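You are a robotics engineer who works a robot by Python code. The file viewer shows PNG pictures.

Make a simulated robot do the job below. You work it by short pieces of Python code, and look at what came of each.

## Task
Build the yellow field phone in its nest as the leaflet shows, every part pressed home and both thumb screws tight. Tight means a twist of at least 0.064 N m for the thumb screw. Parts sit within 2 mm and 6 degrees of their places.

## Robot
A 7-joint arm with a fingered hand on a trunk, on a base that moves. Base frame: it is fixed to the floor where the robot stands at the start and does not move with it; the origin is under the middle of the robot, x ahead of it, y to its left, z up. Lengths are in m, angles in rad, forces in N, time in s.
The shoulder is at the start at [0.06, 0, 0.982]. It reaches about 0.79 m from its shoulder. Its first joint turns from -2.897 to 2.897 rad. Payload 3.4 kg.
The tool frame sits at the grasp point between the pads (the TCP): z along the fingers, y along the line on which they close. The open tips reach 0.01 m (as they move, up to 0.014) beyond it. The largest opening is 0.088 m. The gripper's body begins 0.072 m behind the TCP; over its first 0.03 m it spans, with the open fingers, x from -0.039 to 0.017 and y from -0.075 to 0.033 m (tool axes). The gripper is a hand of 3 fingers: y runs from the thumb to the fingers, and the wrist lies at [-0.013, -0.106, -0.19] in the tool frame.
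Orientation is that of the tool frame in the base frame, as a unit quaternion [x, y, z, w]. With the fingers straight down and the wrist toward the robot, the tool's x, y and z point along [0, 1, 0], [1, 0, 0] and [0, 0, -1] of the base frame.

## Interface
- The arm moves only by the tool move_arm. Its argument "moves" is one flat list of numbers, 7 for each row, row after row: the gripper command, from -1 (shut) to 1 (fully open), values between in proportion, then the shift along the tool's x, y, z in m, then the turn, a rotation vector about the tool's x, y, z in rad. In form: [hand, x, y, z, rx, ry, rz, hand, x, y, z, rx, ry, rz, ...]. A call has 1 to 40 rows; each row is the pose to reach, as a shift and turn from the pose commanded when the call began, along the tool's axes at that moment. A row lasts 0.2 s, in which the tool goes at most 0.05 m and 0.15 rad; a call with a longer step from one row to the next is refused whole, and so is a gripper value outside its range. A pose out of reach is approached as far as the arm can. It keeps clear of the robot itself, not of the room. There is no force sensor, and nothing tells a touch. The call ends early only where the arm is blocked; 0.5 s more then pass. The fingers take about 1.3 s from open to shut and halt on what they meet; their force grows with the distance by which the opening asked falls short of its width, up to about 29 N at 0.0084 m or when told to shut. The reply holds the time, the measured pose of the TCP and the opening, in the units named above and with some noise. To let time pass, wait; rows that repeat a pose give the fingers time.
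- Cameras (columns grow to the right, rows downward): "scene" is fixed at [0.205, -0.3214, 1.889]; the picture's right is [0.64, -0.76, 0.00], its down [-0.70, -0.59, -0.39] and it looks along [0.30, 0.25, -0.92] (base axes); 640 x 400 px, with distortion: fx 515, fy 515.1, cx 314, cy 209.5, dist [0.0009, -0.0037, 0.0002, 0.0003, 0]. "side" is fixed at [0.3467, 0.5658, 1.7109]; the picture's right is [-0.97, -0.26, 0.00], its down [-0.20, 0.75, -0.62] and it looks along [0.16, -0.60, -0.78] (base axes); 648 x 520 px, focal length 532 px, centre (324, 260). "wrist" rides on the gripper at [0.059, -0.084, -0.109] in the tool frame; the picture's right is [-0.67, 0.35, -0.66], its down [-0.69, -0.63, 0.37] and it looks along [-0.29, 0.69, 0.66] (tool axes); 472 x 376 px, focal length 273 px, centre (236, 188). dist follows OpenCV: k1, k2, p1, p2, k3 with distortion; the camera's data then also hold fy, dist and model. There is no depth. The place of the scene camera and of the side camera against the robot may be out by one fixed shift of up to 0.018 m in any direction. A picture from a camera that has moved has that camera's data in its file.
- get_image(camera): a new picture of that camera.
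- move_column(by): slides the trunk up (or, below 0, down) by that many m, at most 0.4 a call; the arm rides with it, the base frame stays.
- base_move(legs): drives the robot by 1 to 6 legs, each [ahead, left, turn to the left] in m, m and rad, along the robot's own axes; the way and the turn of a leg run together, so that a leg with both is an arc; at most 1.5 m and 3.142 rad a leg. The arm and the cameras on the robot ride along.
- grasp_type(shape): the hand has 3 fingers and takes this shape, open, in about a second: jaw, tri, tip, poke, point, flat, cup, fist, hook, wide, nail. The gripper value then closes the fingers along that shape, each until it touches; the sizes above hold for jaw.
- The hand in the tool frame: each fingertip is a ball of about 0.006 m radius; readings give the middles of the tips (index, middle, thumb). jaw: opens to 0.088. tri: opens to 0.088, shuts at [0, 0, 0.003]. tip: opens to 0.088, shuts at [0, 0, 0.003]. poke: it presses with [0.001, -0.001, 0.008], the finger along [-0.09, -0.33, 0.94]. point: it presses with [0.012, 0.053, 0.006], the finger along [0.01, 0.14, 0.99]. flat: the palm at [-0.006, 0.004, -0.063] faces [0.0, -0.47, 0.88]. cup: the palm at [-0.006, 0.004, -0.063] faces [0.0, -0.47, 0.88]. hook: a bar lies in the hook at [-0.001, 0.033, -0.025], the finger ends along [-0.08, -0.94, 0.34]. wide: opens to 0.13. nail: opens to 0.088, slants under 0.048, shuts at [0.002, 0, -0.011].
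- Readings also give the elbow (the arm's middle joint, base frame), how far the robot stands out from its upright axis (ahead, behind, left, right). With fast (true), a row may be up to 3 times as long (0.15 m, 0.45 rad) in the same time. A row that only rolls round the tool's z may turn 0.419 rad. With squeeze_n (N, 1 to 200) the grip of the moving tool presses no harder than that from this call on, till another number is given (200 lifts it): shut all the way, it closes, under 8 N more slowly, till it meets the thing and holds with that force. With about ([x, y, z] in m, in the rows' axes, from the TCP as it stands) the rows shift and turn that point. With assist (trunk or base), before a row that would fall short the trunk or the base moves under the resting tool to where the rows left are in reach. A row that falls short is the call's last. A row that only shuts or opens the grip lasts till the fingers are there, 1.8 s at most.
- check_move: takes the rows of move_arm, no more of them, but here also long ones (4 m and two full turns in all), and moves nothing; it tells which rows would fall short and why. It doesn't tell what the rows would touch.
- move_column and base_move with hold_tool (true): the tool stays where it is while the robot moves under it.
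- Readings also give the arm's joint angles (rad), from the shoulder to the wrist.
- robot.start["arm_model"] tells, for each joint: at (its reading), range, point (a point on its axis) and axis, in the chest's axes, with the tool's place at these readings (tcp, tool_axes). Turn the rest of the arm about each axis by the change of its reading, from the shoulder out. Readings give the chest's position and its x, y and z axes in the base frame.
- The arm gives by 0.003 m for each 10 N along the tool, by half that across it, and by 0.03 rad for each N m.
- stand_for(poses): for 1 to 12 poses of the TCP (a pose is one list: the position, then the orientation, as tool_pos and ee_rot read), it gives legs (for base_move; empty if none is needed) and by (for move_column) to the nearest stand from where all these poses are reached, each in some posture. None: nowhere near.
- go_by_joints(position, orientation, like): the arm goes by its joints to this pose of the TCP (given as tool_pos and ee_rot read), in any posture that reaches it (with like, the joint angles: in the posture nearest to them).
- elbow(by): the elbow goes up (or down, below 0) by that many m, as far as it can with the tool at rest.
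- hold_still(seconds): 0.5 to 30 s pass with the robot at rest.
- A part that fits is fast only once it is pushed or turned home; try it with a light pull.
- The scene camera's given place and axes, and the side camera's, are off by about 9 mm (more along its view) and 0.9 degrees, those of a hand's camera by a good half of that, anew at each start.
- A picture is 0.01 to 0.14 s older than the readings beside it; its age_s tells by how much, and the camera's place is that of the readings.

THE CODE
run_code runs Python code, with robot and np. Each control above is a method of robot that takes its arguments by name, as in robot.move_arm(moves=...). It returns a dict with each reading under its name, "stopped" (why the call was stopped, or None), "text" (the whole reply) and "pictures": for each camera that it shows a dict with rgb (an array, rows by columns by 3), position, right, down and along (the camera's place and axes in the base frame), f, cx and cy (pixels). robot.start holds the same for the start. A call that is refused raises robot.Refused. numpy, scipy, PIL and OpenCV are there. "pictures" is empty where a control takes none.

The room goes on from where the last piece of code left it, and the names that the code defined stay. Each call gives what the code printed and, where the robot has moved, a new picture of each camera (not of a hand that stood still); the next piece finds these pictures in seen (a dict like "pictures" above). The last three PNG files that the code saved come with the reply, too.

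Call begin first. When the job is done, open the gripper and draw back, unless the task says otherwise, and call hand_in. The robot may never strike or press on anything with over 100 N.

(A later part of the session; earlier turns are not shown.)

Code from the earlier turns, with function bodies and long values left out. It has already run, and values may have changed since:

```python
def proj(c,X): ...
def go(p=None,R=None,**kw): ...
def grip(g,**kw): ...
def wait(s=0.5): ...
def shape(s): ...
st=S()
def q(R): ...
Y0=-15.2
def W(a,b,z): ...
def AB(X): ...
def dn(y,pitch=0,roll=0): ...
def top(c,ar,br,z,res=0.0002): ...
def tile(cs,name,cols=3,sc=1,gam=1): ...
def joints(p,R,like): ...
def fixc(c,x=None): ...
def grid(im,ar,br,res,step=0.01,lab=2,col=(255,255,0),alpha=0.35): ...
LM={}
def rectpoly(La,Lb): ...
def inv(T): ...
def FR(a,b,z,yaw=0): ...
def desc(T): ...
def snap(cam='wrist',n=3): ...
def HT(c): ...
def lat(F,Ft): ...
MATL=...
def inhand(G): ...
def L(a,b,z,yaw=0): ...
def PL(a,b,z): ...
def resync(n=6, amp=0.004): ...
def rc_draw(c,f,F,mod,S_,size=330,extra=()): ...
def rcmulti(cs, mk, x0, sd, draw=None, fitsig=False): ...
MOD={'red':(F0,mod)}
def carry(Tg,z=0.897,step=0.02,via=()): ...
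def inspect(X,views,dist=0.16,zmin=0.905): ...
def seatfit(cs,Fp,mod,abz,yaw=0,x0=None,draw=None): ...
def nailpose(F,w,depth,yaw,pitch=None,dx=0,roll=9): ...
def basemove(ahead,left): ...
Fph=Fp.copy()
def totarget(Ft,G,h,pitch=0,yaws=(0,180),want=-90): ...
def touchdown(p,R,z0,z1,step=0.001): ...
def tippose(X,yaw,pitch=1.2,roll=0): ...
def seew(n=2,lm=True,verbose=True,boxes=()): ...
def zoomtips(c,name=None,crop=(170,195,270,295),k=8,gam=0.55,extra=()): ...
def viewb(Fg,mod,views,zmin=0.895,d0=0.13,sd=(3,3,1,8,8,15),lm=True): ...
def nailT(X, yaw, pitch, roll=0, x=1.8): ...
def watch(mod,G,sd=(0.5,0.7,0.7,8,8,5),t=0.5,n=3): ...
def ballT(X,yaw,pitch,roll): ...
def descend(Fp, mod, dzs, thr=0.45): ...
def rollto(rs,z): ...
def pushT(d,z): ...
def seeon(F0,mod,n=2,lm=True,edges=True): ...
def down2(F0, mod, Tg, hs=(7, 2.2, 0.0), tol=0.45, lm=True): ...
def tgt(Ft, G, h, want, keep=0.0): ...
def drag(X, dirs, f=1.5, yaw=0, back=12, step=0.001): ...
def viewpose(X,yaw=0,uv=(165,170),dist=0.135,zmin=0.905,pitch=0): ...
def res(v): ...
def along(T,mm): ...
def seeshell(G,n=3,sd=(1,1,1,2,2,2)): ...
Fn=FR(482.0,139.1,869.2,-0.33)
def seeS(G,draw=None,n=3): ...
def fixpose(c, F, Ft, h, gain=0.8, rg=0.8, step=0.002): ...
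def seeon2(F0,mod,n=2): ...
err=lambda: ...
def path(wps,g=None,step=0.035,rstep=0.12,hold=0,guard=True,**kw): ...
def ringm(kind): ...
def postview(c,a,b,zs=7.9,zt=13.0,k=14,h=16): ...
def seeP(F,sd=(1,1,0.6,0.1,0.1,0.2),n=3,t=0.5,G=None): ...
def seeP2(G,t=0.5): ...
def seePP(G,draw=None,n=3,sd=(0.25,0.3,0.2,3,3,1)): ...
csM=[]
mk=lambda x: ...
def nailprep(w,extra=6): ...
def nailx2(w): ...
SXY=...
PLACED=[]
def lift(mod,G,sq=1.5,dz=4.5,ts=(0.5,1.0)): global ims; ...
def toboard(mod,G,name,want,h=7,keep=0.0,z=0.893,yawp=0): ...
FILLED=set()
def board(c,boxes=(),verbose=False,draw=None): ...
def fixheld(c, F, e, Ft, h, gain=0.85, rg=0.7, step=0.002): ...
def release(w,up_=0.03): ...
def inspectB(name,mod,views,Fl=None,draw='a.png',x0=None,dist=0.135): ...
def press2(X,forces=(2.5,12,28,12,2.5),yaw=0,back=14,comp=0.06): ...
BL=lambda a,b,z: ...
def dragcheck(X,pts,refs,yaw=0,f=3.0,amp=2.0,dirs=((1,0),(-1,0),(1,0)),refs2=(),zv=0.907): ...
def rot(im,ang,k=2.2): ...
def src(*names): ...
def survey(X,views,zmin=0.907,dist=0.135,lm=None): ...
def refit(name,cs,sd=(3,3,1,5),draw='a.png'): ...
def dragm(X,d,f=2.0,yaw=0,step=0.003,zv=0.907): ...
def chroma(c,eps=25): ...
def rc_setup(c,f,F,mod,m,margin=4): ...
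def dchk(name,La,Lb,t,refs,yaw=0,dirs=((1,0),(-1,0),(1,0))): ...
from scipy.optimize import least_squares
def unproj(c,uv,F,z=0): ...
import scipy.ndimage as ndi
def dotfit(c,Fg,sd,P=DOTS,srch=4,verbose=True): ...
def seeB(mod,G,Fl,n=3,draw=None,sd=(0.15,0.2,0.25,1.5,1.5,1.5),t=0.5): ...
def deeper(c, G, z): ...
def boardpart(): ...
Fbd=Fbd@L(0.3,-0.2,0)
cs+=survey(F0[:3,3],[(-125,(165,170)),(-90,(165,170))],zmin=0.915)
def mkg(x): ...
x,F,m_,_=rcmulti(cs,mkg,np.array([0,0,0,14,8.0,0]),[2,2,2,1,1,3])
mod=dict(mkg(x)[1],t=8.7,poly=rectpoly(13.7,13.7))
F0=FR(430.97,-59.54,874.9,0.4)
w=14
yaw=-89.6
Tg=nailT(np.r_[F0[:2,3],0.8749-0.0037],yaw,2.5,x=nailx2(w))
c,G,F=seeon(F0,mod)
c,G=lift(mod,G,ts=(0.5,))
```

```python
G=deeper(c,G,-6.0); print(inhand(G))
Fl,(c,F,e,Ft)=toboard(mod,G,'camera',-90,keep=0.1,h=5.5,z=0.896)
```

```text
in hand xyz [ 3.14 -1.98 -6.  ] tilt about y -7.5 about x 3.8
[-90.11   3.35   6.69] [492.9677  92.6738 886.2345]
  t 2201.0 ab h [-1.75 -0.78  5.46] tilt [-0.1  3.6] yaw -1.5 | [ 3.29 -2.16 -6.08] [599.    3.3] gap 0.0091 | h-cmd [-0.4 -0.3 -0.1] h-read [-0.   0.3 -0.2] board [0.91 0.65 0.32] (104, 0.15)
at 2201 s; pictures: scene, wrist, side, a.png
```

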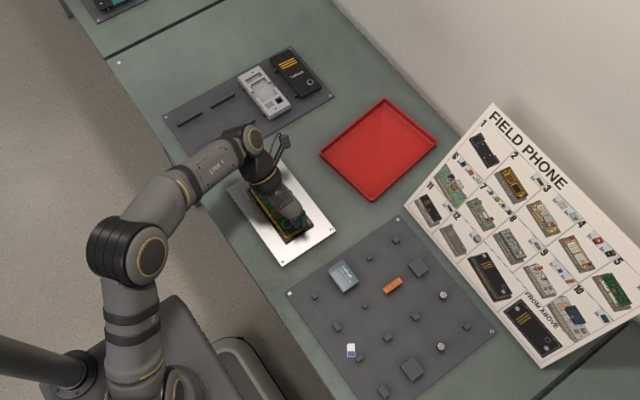

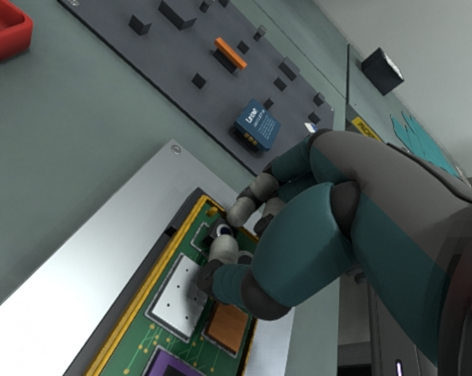

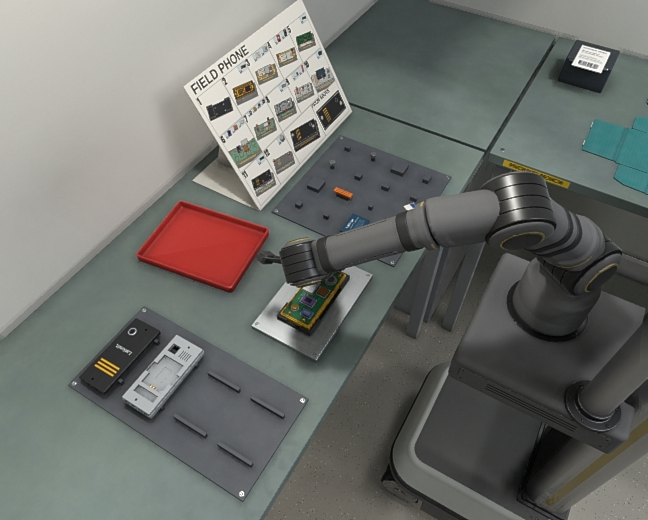

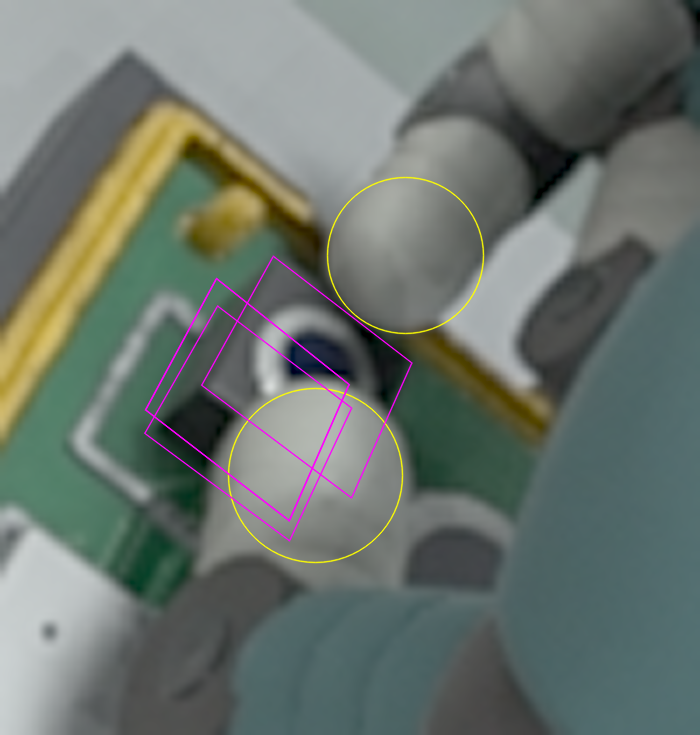

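```python
Fbd=Fbd@L(0.9,0.65,0)
fixheld(c,F,e,Ft,2.8,gain=1.0,rg=0.4,step=0.003); c,F,e,Ft=seeB(mod,inv(HT(c))@F,Fl,draw='a.png',sd=(0.2,0.25,0.25,2,2,2))
if st.last['finger_gap']>0.0075:
    fixheld(c,F,e,Ft,1.5,gain=0.8,rg=0.0); c,F,e,Ft=seeB(mod,inv(HT(c))@F,Fl,draw='c.png',sd=(0.2,0.2,0.25,2,2,2))
release(13)
shape('poke'); grip(-1,squeeze_n=200)
cs,x,F=inspectB('camera',mod,[(-70,(165,170)),(0,(170,180)),(75,(170,170))],draw='b.png')
```

```text
fitpart: nothing seen
  t 2202.3 ab h [0.53 0.28 2.46] tilt [-1.7 -2.8] yaw 0.9 | [ 3.52 -2.45 -6.2 ] [633.    3.7] gap 0.0091 | h-cmd [-0.8 -0.3 -0.6] h-read [-0.2  0.6  0.7] board [0. 0. 0.] (127, 0.11)
fitpart: nothing seen
  t 2203.1 ab h [ 0.66 -0.04  2.26] tilt [-2.1 -3.8] yaw 0.5 | [ 3.58 -2.58 -6.44] [639.    3.6] gap 0.0091 | h-cmd [-0.4 -0.5 -0.1] h-read [-0.2  0.5  0.7] board [0. 0. 0.] (126, 0.12)
  board [[-0.04, -0.07, 0.02], [-0.02, -0.4, 0.01], [0.1, -0.27, 0.03]]
[ 0.15 -0.35 -0.1   3.29 -1.81  1.08] rms 4.7 3
at 2217 s; pictures: scene, wrist, side, a.png, c.png, b.png
```

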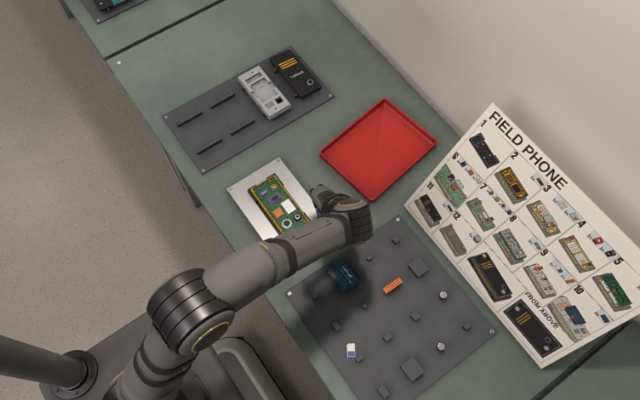

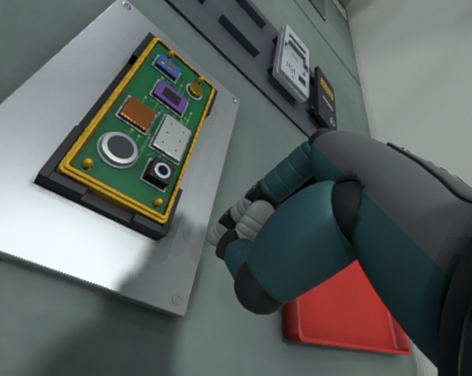

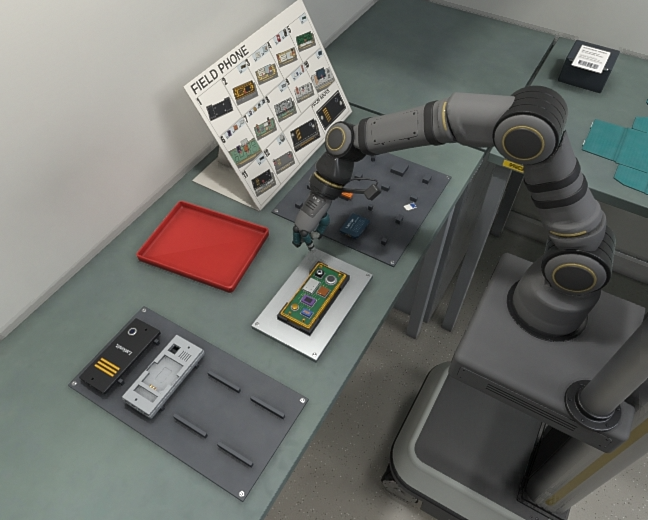

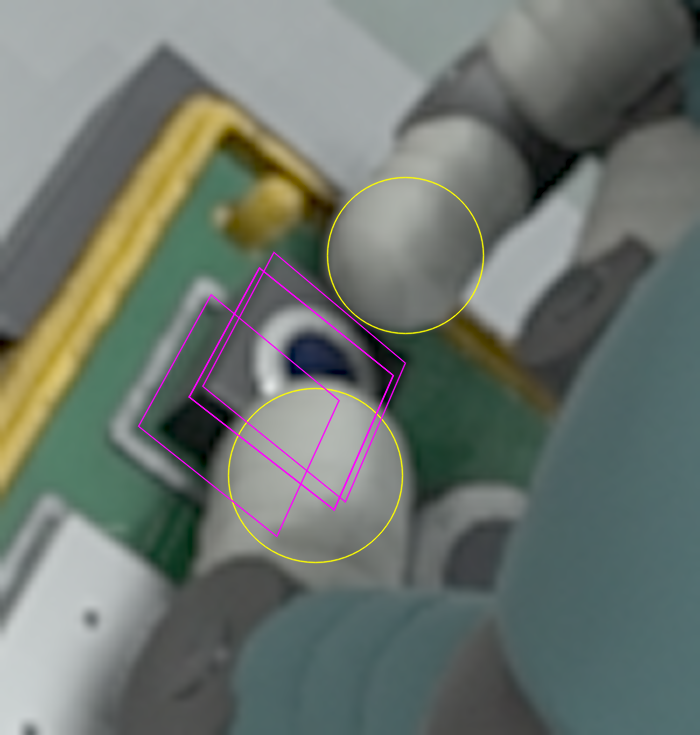

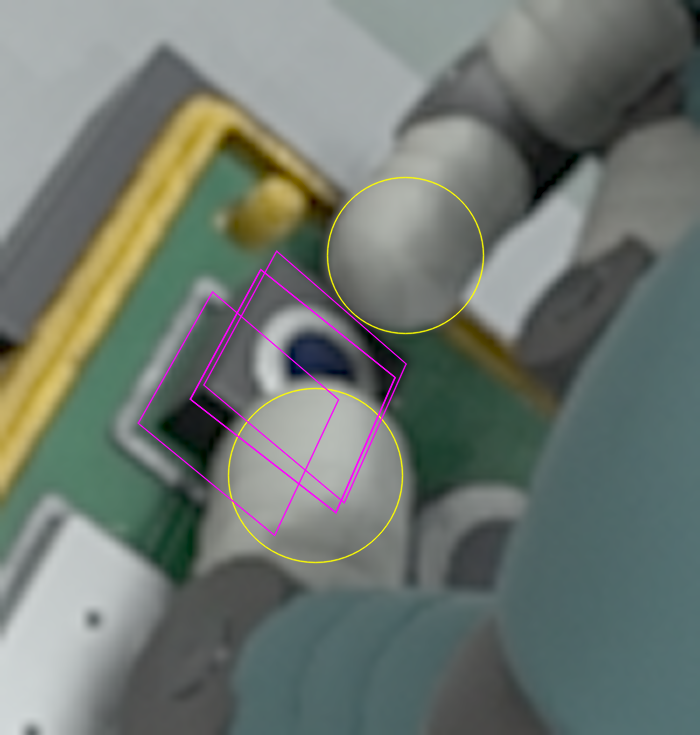

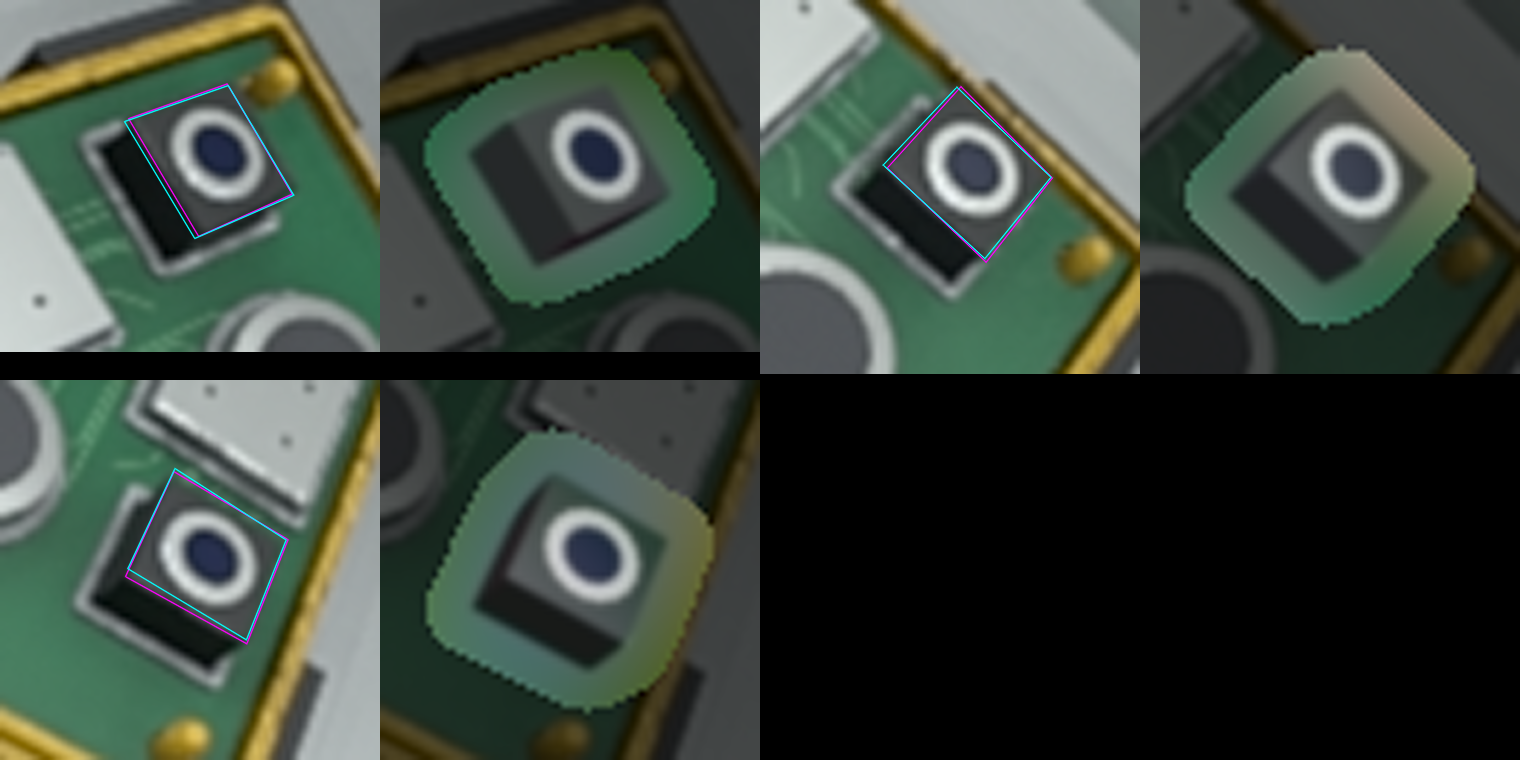

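```python
Fbd=Fbd@L(0,-0.25,0); a,b=SXY['camera']
st.ph_top=0.888
out=press2(BL(a,b,9.3),forces=(2.5,12,20,29,12),yaw=20)
FILLED.add('camera'); PLACED.append((a,b,14,14,8.8))
sh=dragcheck(BL(a,b,9.3),[BL(a+3*sx,b+3*sy,9.3) for sx,sy in ((1,0),(-1,0),(0,1),(0,-1))],[BL(*r) for r in [(7.9,-21,4.0),(17.9,-21,4.0),(-4,-43,5.0),(-12,-35,5.0)]],dirs=((0,1),(0,-1),(0,1)),yaw=20,zv=0.912)
```

```text
tip [ 14.66 -44.31  17.98] force 1.3 [ 2.3 -2.2  1.5]
  tip [ 14.41 -43.83  17.93] force 10.7 [ 2.3 -2.2  1.5]
  tip [ 13.56 -44.2   17.97] force 18.8 [ 1.8 -1.6  1.2]
  tip [ 12.87 -44.32  18.46] force 29.4 [1.2 1.  3.2]
  tip [ 13.63 -44.09  17.72] force 10.0 [1.8 8.4 4.5]
  tip [ 14.82 -42.66  19.01] force 5.3
  tip [ 13.9  -44.63  19.17] force 5.8
  part [-0.07 -0.99] ref [-0.06 -0.99] ref2 
  tip [ 14.31 -43.    19.12] force 5.7
  part [-0.3   0.01] ref [-0.28  0.06] ref2
at 2260 s; pictures: scene, wrist, side
```

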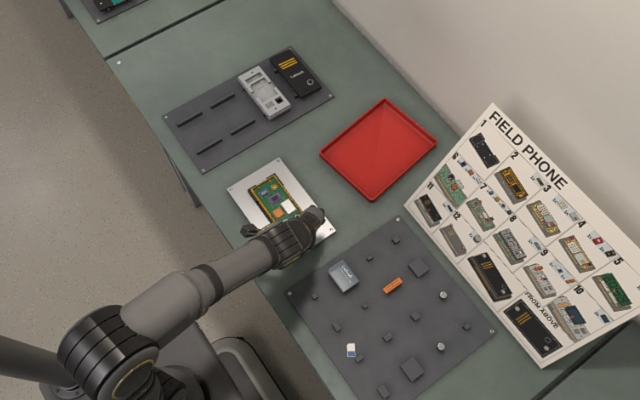

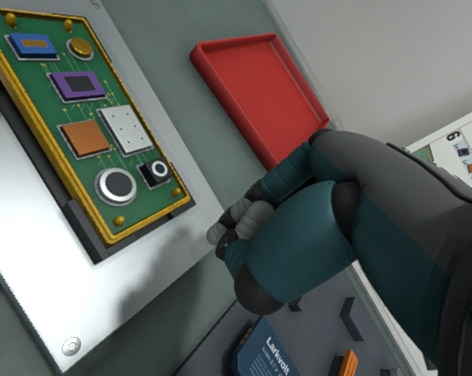

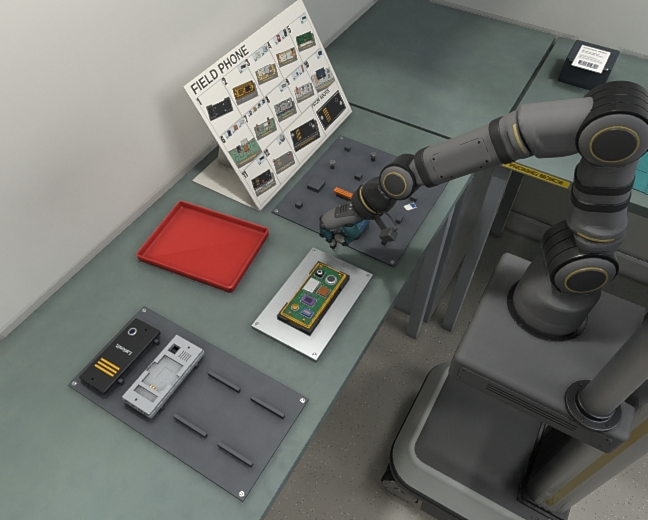

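```python
def boardstate(views=((40,(165,170)),(-10,(170,175)),(-60,(165,170))),dist=0.15):
    global Fbd,Fph
    cs=[]
    for y,uv in views:
        p=viewpose(PL(0,0,10),y,uv,dist,zmin=0.915); path([(np.r_[st.p[:2],max(st.p[2],0.915)],st.R),(p,dn(y))]); wait(0.5); c=snap(n=3); board(c); cs.append(c)
        print('  shell',lat(c['Fph'],Fph)[[0,1,5]].round(2),'board in shell',lat(c['Fbd'],c['Fph'])[[0,1,2,5]].round(2),c['nlm'],'shell in nest',lat(c['Fph'],Fn)[[0,1,2,5]].round(2))
    m=np.mean([lat(c['Fph'],Fph) for c in cs],0); Fph=Fph@L(m[0],m[1],0,m[5])
    m=np.mean([lat(c['Fbd'],Fbd) for c in cs],0); Fbd=Fbd@L(m[0],m[1],0,m[5])
    print(desc(Fph),'|',desc(Fbd)); return cs
cs=boardstate()
tile(cs,'b.png',cols=3)
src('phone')
```

```text
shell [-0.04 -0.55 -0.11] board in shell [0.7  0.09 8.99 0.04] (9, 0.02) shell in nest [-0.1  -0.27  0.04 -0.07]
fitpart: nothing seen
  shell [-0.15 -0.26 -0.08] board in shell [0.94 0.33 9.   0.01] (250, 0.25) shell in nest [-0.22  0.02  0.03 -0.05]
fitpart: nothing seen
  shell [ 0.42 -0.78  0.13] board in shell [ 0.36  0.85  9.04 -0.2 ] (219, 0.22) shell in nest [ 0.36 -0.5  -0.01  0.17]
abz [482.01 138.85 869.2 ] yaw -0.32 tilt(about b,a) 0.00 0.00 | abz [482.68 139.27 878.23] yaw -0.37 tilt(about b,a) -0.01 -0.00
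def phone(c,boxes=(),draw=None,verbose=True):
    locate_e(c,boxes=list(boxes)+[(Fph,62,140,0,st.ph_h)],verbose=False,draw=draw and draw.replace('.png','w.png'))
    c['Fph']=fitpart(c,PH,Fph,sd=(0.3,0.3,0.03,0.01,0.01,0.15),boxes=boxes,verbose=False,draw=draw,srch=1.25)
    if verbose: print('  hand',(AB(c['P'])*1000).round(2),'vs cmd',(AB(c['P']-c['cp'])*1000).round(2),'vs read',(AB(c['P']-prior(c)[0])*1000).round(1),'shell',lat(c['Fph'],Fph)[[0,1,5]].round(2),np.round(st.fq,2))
at 2267 s; pictures: scene, wrist, side, b.png
```

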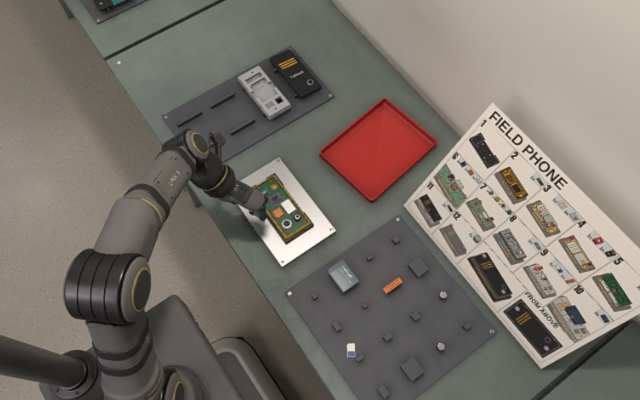

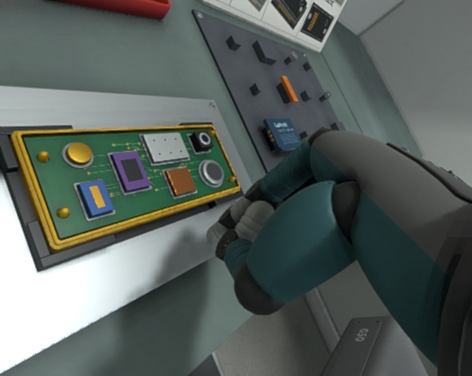

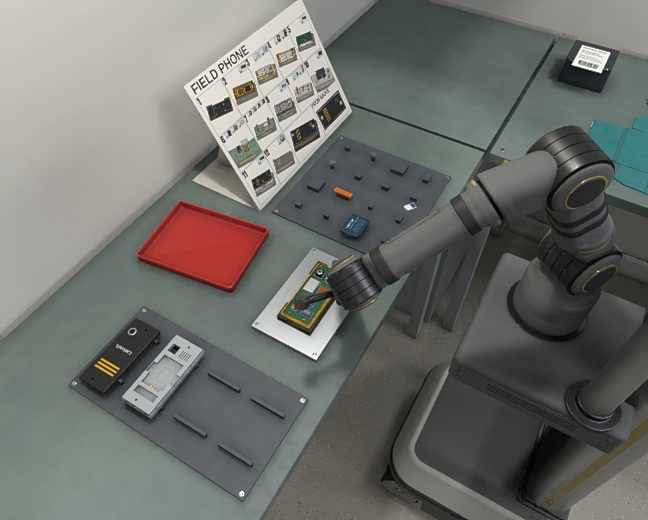

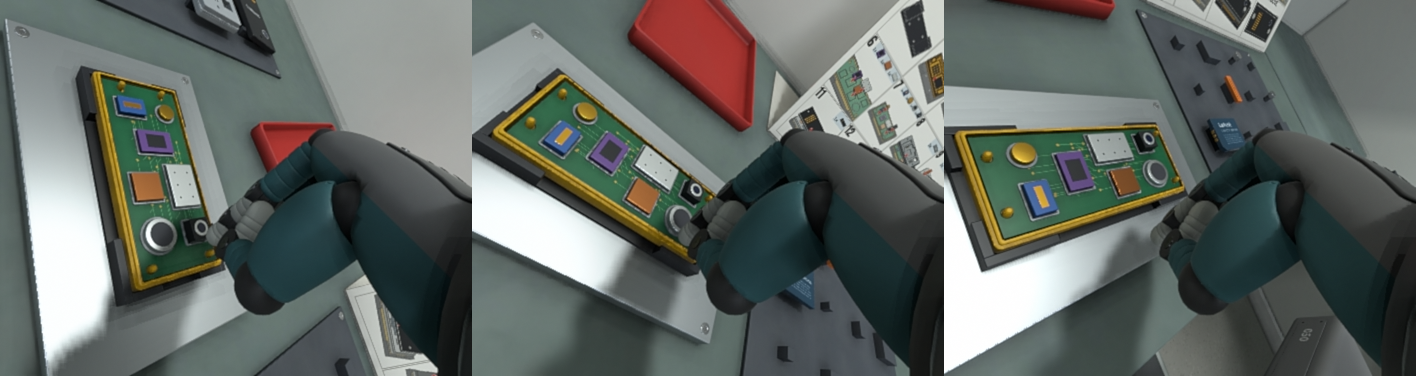

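```python
for nm,ab,t in (('shield',(13,-12),4.0),('purple',(0,20),4.0),('speaker',(-12,-43),5.0)):
    m_=dict(MOD[nm][1],t=2.2)
    x,F,_,_=rcmulti(cs,lambda x:(Fph@L(ab[0]+x[0],ab[1]+x[1],9+t+x[2],x[3]),m_),np.array([0.5,0.3,0,0]),[2,2,0.5,1 if nm!='speaker' else 0.01]); print(nm)
```

```text
[ 0.49 -0.   -0.16 -0.32] rms 4.0 3
shield
[ 0.51  0.01 -0.23  0.49] rms 3.6 3
purple
[ 0.44  0.08 -0.32 -0.  ] rms 4.3 3
speaker
at 2267 s; pictures: none, as the robot has not moved
```

```python
Fbd=Fph@L(0.48,0.02,9.0)
for k in ('robot x, y, heading','stands out','chest position','trunk travel left (down, up)','joint angles'): print(k,st.last[k])
print(AB(np.array(st.last['chest position'])),Y0)
for nm,X,y in (('mid',W(0.617,0.411,0.872),0),('back',W(0.70,0.415,0.872),0),('back',W(0.70,0.415,0.872),30)):
    r=robot.stand_for(poses=[list(X)+list(q(dn(y)))]); print(nm,r['text'][:300])
tile(csM[:6],'b.png',cols=3); print(len(csM))
```

```text
robot x, y, heading [0.0128, -0.0757, -0.263]
stands out [0.427, 0.275, 0.359, 0.259]
chest position [0.0119, -0.0773, 1.0144]
trunk travel left (down, up) [-0.488, 0.102]
joint angles [-0.925, 0.365, -0.103, 1.784, -0.609, 1.272, 2.142]
[ 0.0318 -0.0715  1.0144] -15.2
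mid legs: [[0.075, 0.225, 0.0]]
by: 0.0
back legs: [[0.225, 0.15, 0.0]]
by: -0.1
back legs: [[0.15, 0.225, 0.0]]
by: 0.1
3
at 2267 s; pictures: scene, wrist, side, b.png
```

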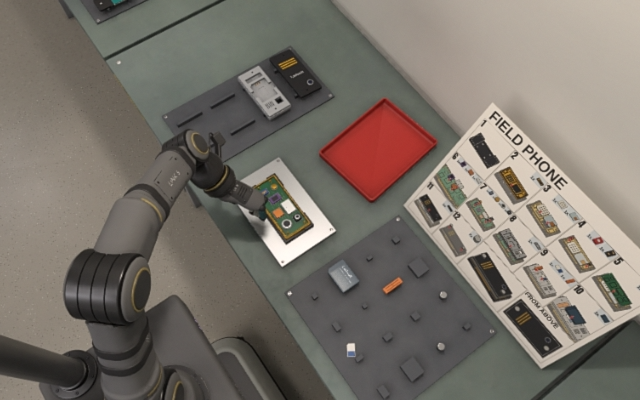

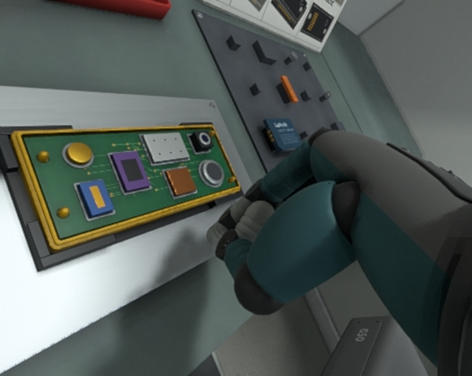

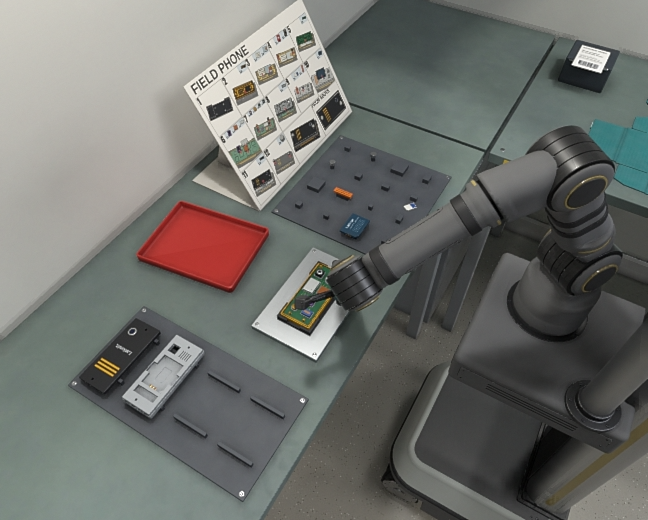

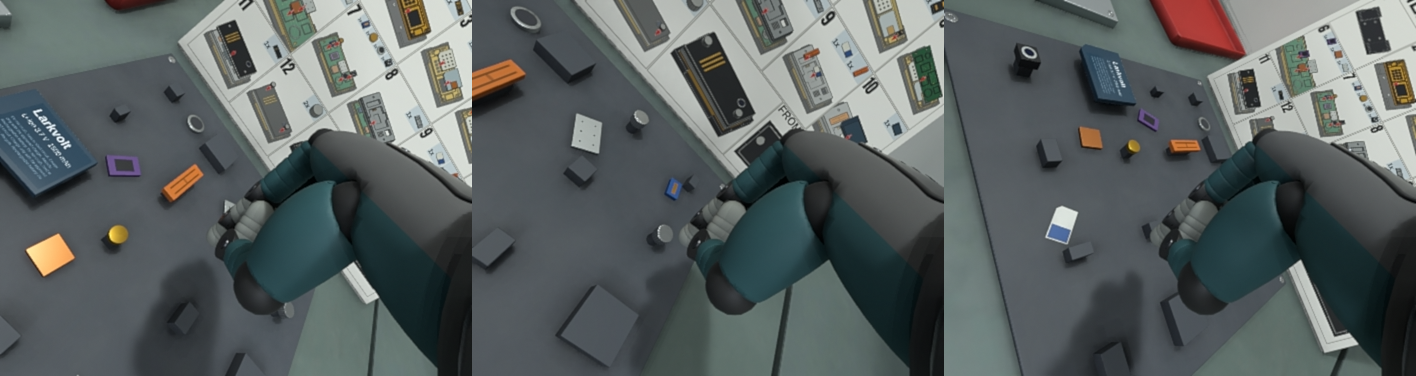

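```python
go(np.r_[st.p[:2],0.95]); go(W(0.48,-0.02,0.96),dn(0)); shape('jaw'); grip(1,squeeze_n=200)
basemove(0.018,0.32)
joints(W(0.52,0.27,0.96),dn(0),[0.0,0.25,0,1.8,0.0,0.6,0.0]); resync(); print(np.round(st.last['joint angles'],2))
```

```text
base None [0.0485 0.2497 1.014 ]
 t 2274.2 p [0.5586 0.1592 0.9594] ypr [-15.44   0.02  -0.16] err mm [-0.6 -0.8  0.4] rot mrad [-0. -3.  4.] gap 0.0815 stop None
 t 2275.8 p [0.5722 0.124  0.9595] ypr [-15.27  -0.09   0.07] err mm [-0.4 -0.2 -0.5] rot mrad [2. 1. 1.] gap 0.0815 stop None
[-0.141, -0.056, -0.115, 2.154, -0.051, 0.401, 0.066] [0.1292 0.2493 1.2761]
resync [-0.75 -0.78 -0.17] [ 2.4  1.7 -1.4]
[-0.14 -0.06 -0.11  2.15 -0.05  0.4   0.07]
at 2284 s; pictures: scene, wrist, side
```

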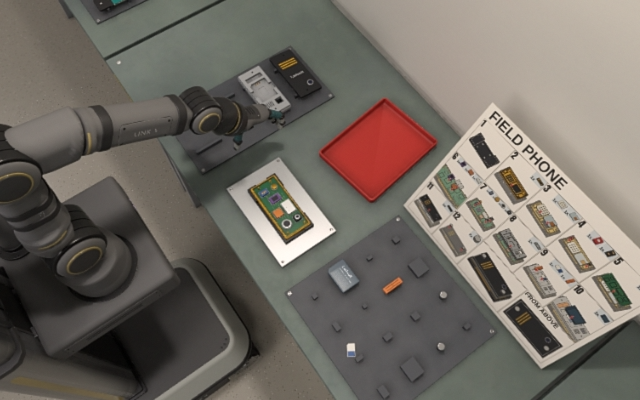

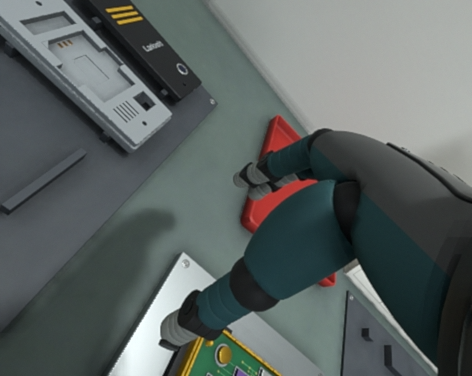

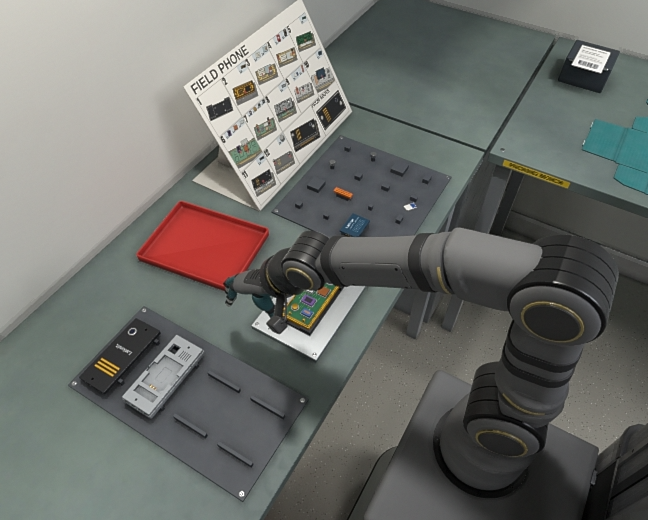

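```python
print([ (k,(AB(v['X'])*1e3).round(0).tolist()) if isinstance(v,dict) and 'X' in v else k for k,v in LM.items()])
shape('poke'); grip(-1,squeeze_n=200)
def shots(views,zmin=0.92):
    cs=[]
    for X,y,uv,d in views:
        try:
            p=viewpose(X,y,uv,d,zmin=zmin); path([(np.r_[st.p[:2],max(st.p[2],zmin)],st.R),(p,dn(y))]); wait(0.5); cs.append(snap(n=3))
        except RuntimeError as e_: print('skip',y,str(e_)[:100])
    return cs
Xm=W(0.617,0.411,0.878)
csF=shots([(Xm,40,(150,170),0.19),(Xm,0,(160,150),0.19),(Xm,-45,(170,130),0.19),(Xm,-90,(150,160),0.19),(Xm,80,(150,150),0.19),(Xm,20,(130,260),0.19)])
tile(csF,'b.png',cols=3)
```

```text
[('pcb0', [545.0, 457.0, 870.0]), ('pcb1', [519.0, 460.0, 870.0]), ('pcb2', [531.0, 434.0, 869.0]), ('pcb3', [540.0, 400.0, 869.0]), ('pcb4', [514.0, 402.0, 869.0]), ('pcb5', [538.0, 368.0, 870.0]), ('pcb6', [513.0, 370.0, 870.0]), ('purple', [584.0, -78.0, 858.0]), ('speaker', [643.0, -97.0, 859.0]), ('keypad', [641.0, -136.0, 870.0]), ('shield', [603.0, -191.0, 858.0]), ('black', [661.0, -246.0, 858.0]), ('blue', [623.0, -275.0, 858.0]), ('red', [568.0, -244.0, 858.0]), ('antenna', [571.0, -134.0, 872.0]), ('battery', [505.0, -59.0, 872.0]), ('display', [500.0, -296.0, 870.0]), ('copper', [469.0, -119.0, 858.0]), ('sim', [428.0, -186.0, 855.0]), ('camera', [431.0, -59.0, 875.0]), ('gold', [501.0, -135.0, 871.0]), ('ms0', [681.0, -24.0, 854.0]), ('ms1', [679.0, -321.0, 855.0]), ('ms2', [393.0, -23.0, 854.0]), ('ms3', [392.0, -319.0, 854.0]), ('ns0', [501.0, 168.0, 865.0]), ('ns1', [464.0, 167.0, 865.0]), ('ns2', [500.0, 112.0, 865.0]), ('ns3', [464.0, 111.0, 865.0]), ('k0', [445.0, 445.0, 869.0]), ('k1', [434.0, 445.0, 869.0]), ('k2', [445.0, 426.0, 869.0]), ('k3', [434.0, 427.0, 869.0]), ('w0', [454.0, 403.0, 869.0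]), ('w1', [422.0, 403.0, 869.0]), ('w2', [455.0, 365.0, 869.0]), ('w3', [422.0, 366.0, 869.0]), ('bs0', [396.0, 322.0, 855.0]), ('kd00', [652.0, -124.0, 870.0]), ('kd01', [652.0, -133.0, 870.0]), ('kd02', [652.0, -141.0, 870.0]), ('kd03', [652.0, -150.0, 870.0]), ('kd10', [641.0, -124.0, 870.0]), ('kd11', [641.0, -132.0, 870.0]), ('kd12', [641.0, -141.0, 870.0]), ('kd13', [641.0, -150.0, 870.0]), ('kd20', [630.0, -124.0, 870.0]), ('kd21', [630.0, -132.0, 870.0]), ('kd22', [630.0, -141.0, 870.0]), ('kd23', [630.0, -150.0, 870.0]), ('sh0', [472.0, 152.0, 875.0]), ('sh1', [472.0, 161.0, 875.0]), ('sh2', [472.0, 170.0, 875.0]), ('sh3', [483.0, 152.0, 875.0]), ('sh4', [483.0, 161.0, 875.0]), ('sh5', [483.0, 170.0, 875.0]), ('sh6', [494.0, 152.0, 875.0]), ('sh7', [494.0, 161.0, 875.0]), ('sh8', [494.0, 170.0, 875.0]), ('sh9', [472.0, 179.0, 875.0]), ('sh10', [490.0, 109.0, 876.0]), ('sh11', [473.0, 109.0, 876.0]), ('sh12', [473.0, 93.0, 876.0]), ('sh13', [490.0, 93.0, 876.0]), ('sh14', [464.0, 187.0, 875.0]), ('sh15', [463.0, 136.0, 876.0]), ('pn_gold', [546.0, 455.0, 869.0]), ('pn_blue', [520.0, 457.0, 869.0]), ('pn_purple', [530.0, 432.0, 869.0]), ('pn_shield', [540.0, 399.0, 869.0]), ('pn_copper', [515.0, 401.0, 869.0]), ('pn_camera', [539.0, 367.0, 869.0]), ('pn_speaker', [513.0, 370.0, 869.0])]
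at 2308 s; pictures: scene, wrist, side, b.png
```

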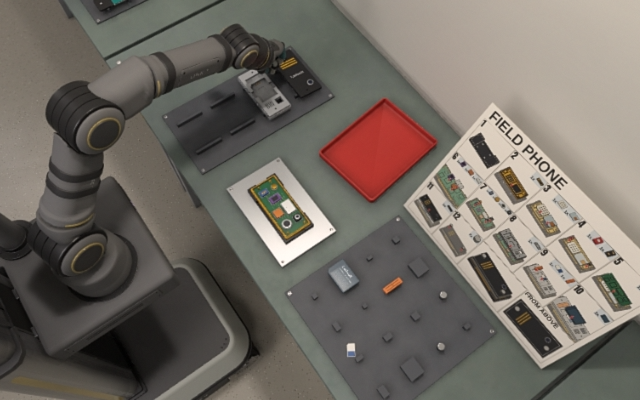

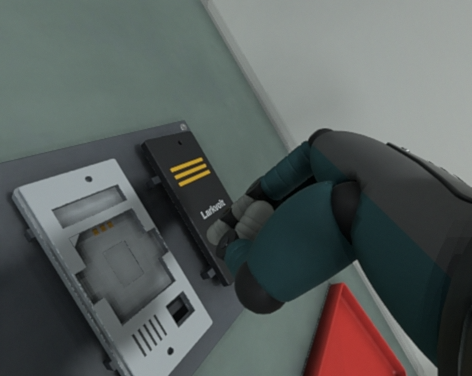

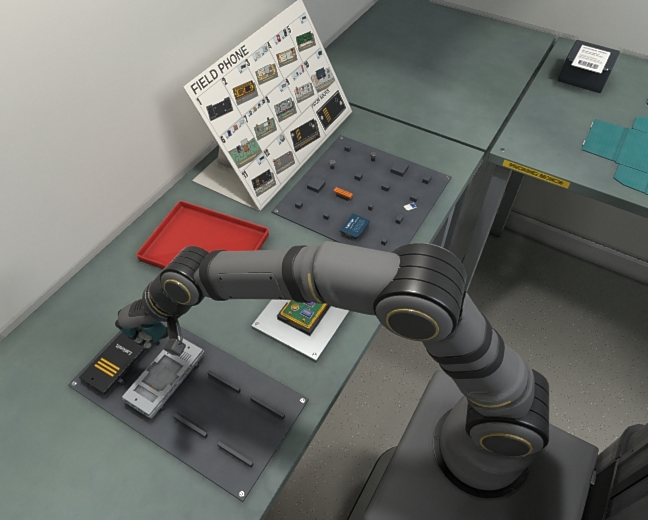

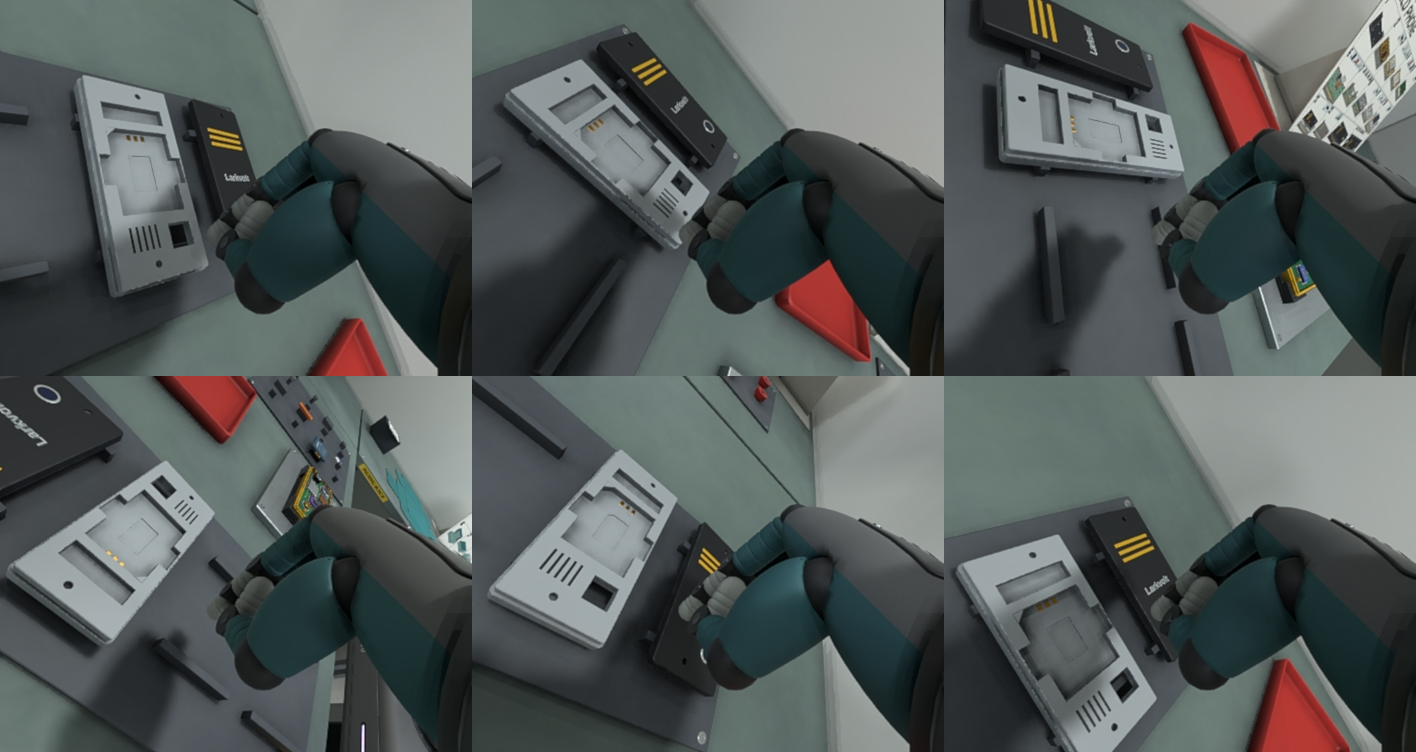

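```python
def triang(obs,x0):
    fs=[(fixc(c),np.array(uv,float)) for c,uv in obs]
    r=least_squares(lambda x:np.concatenate([proj(f,W(*(x/1e3))[None])[0,:2]-uv for f,uv in fs]),x0); return r.x,r.fun.round(1)
def darkspot(c,uv,s=5,sg=1.5):
    im=ndi.gaussian_filter(c['rgb'].mean(2),sg)-ndi.gaussian_filter(c['rgb'].mean(2),3*sg); u,v=np.round(uv).astype(int); w_=im[v-s:v+s+1,u-s:u+s+1]; j,i=np.unravel_index(w_.argmin(),w_.shape); u,v=u-s+i,v-s+j
    return u+0.5*(im[v,u-1]-im[v,u+1])/(im[v,u-1]-2*im[v,u]+im[v,u+1]), v+0.5*(im[v-1,u]-im[v+1,u])/(im[v-1,u]-2*im[v,u]+im[v+1,u])
h1=[(0,(127,96)),(1,(96,80)),(2,(78,99)),(3,(68,208)),(4,(173,103)),(5,(88,180))]
h2=[(0,(158,263)),(2,(230,143)),(4,(81,220)),(5,(170,351))]
for hh,x0 in ((h1,[617,470,880]),(h2,[617,350,880])):
    print(*triang([(csF[i],darkspot(csF[i],uv,4)) for i,uv in hh],x0))
```

```text
[622.6808 468.3522 880.4545] [13.9  1.8 -2.1  1.5 -0.9  2.4  2.6  4.1  3.2 -0.2 -3.7  1.1]
[611.653  350.2092 881.6441] [ 0.9 -0.6 -0.  -0.4 -0.9  0.2 -0.5 -0.1]
at 2308 s; pictures: none, as the robot has not moved
```

```python
print(*triang([(csF[i],darkspot(csF[i],uv,4)) for i,uv in h1[1:]],[617,470,880]))
ar,br=(0.57,0.67),(0.325,0.495)
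tile([grid(top(c,ar,br,0.8816,0.00025),ar,br,0.00025,alpha=0.2) for c in csF],'b.png',cols=2)
```

```text
[624.1707 467.9115 880.7859] [ 0.2  0.9 -0.1  0.2  1.   1.4  4.7  1.1 -0.9  0.7]
at 2308 s; pictures: b.png
```

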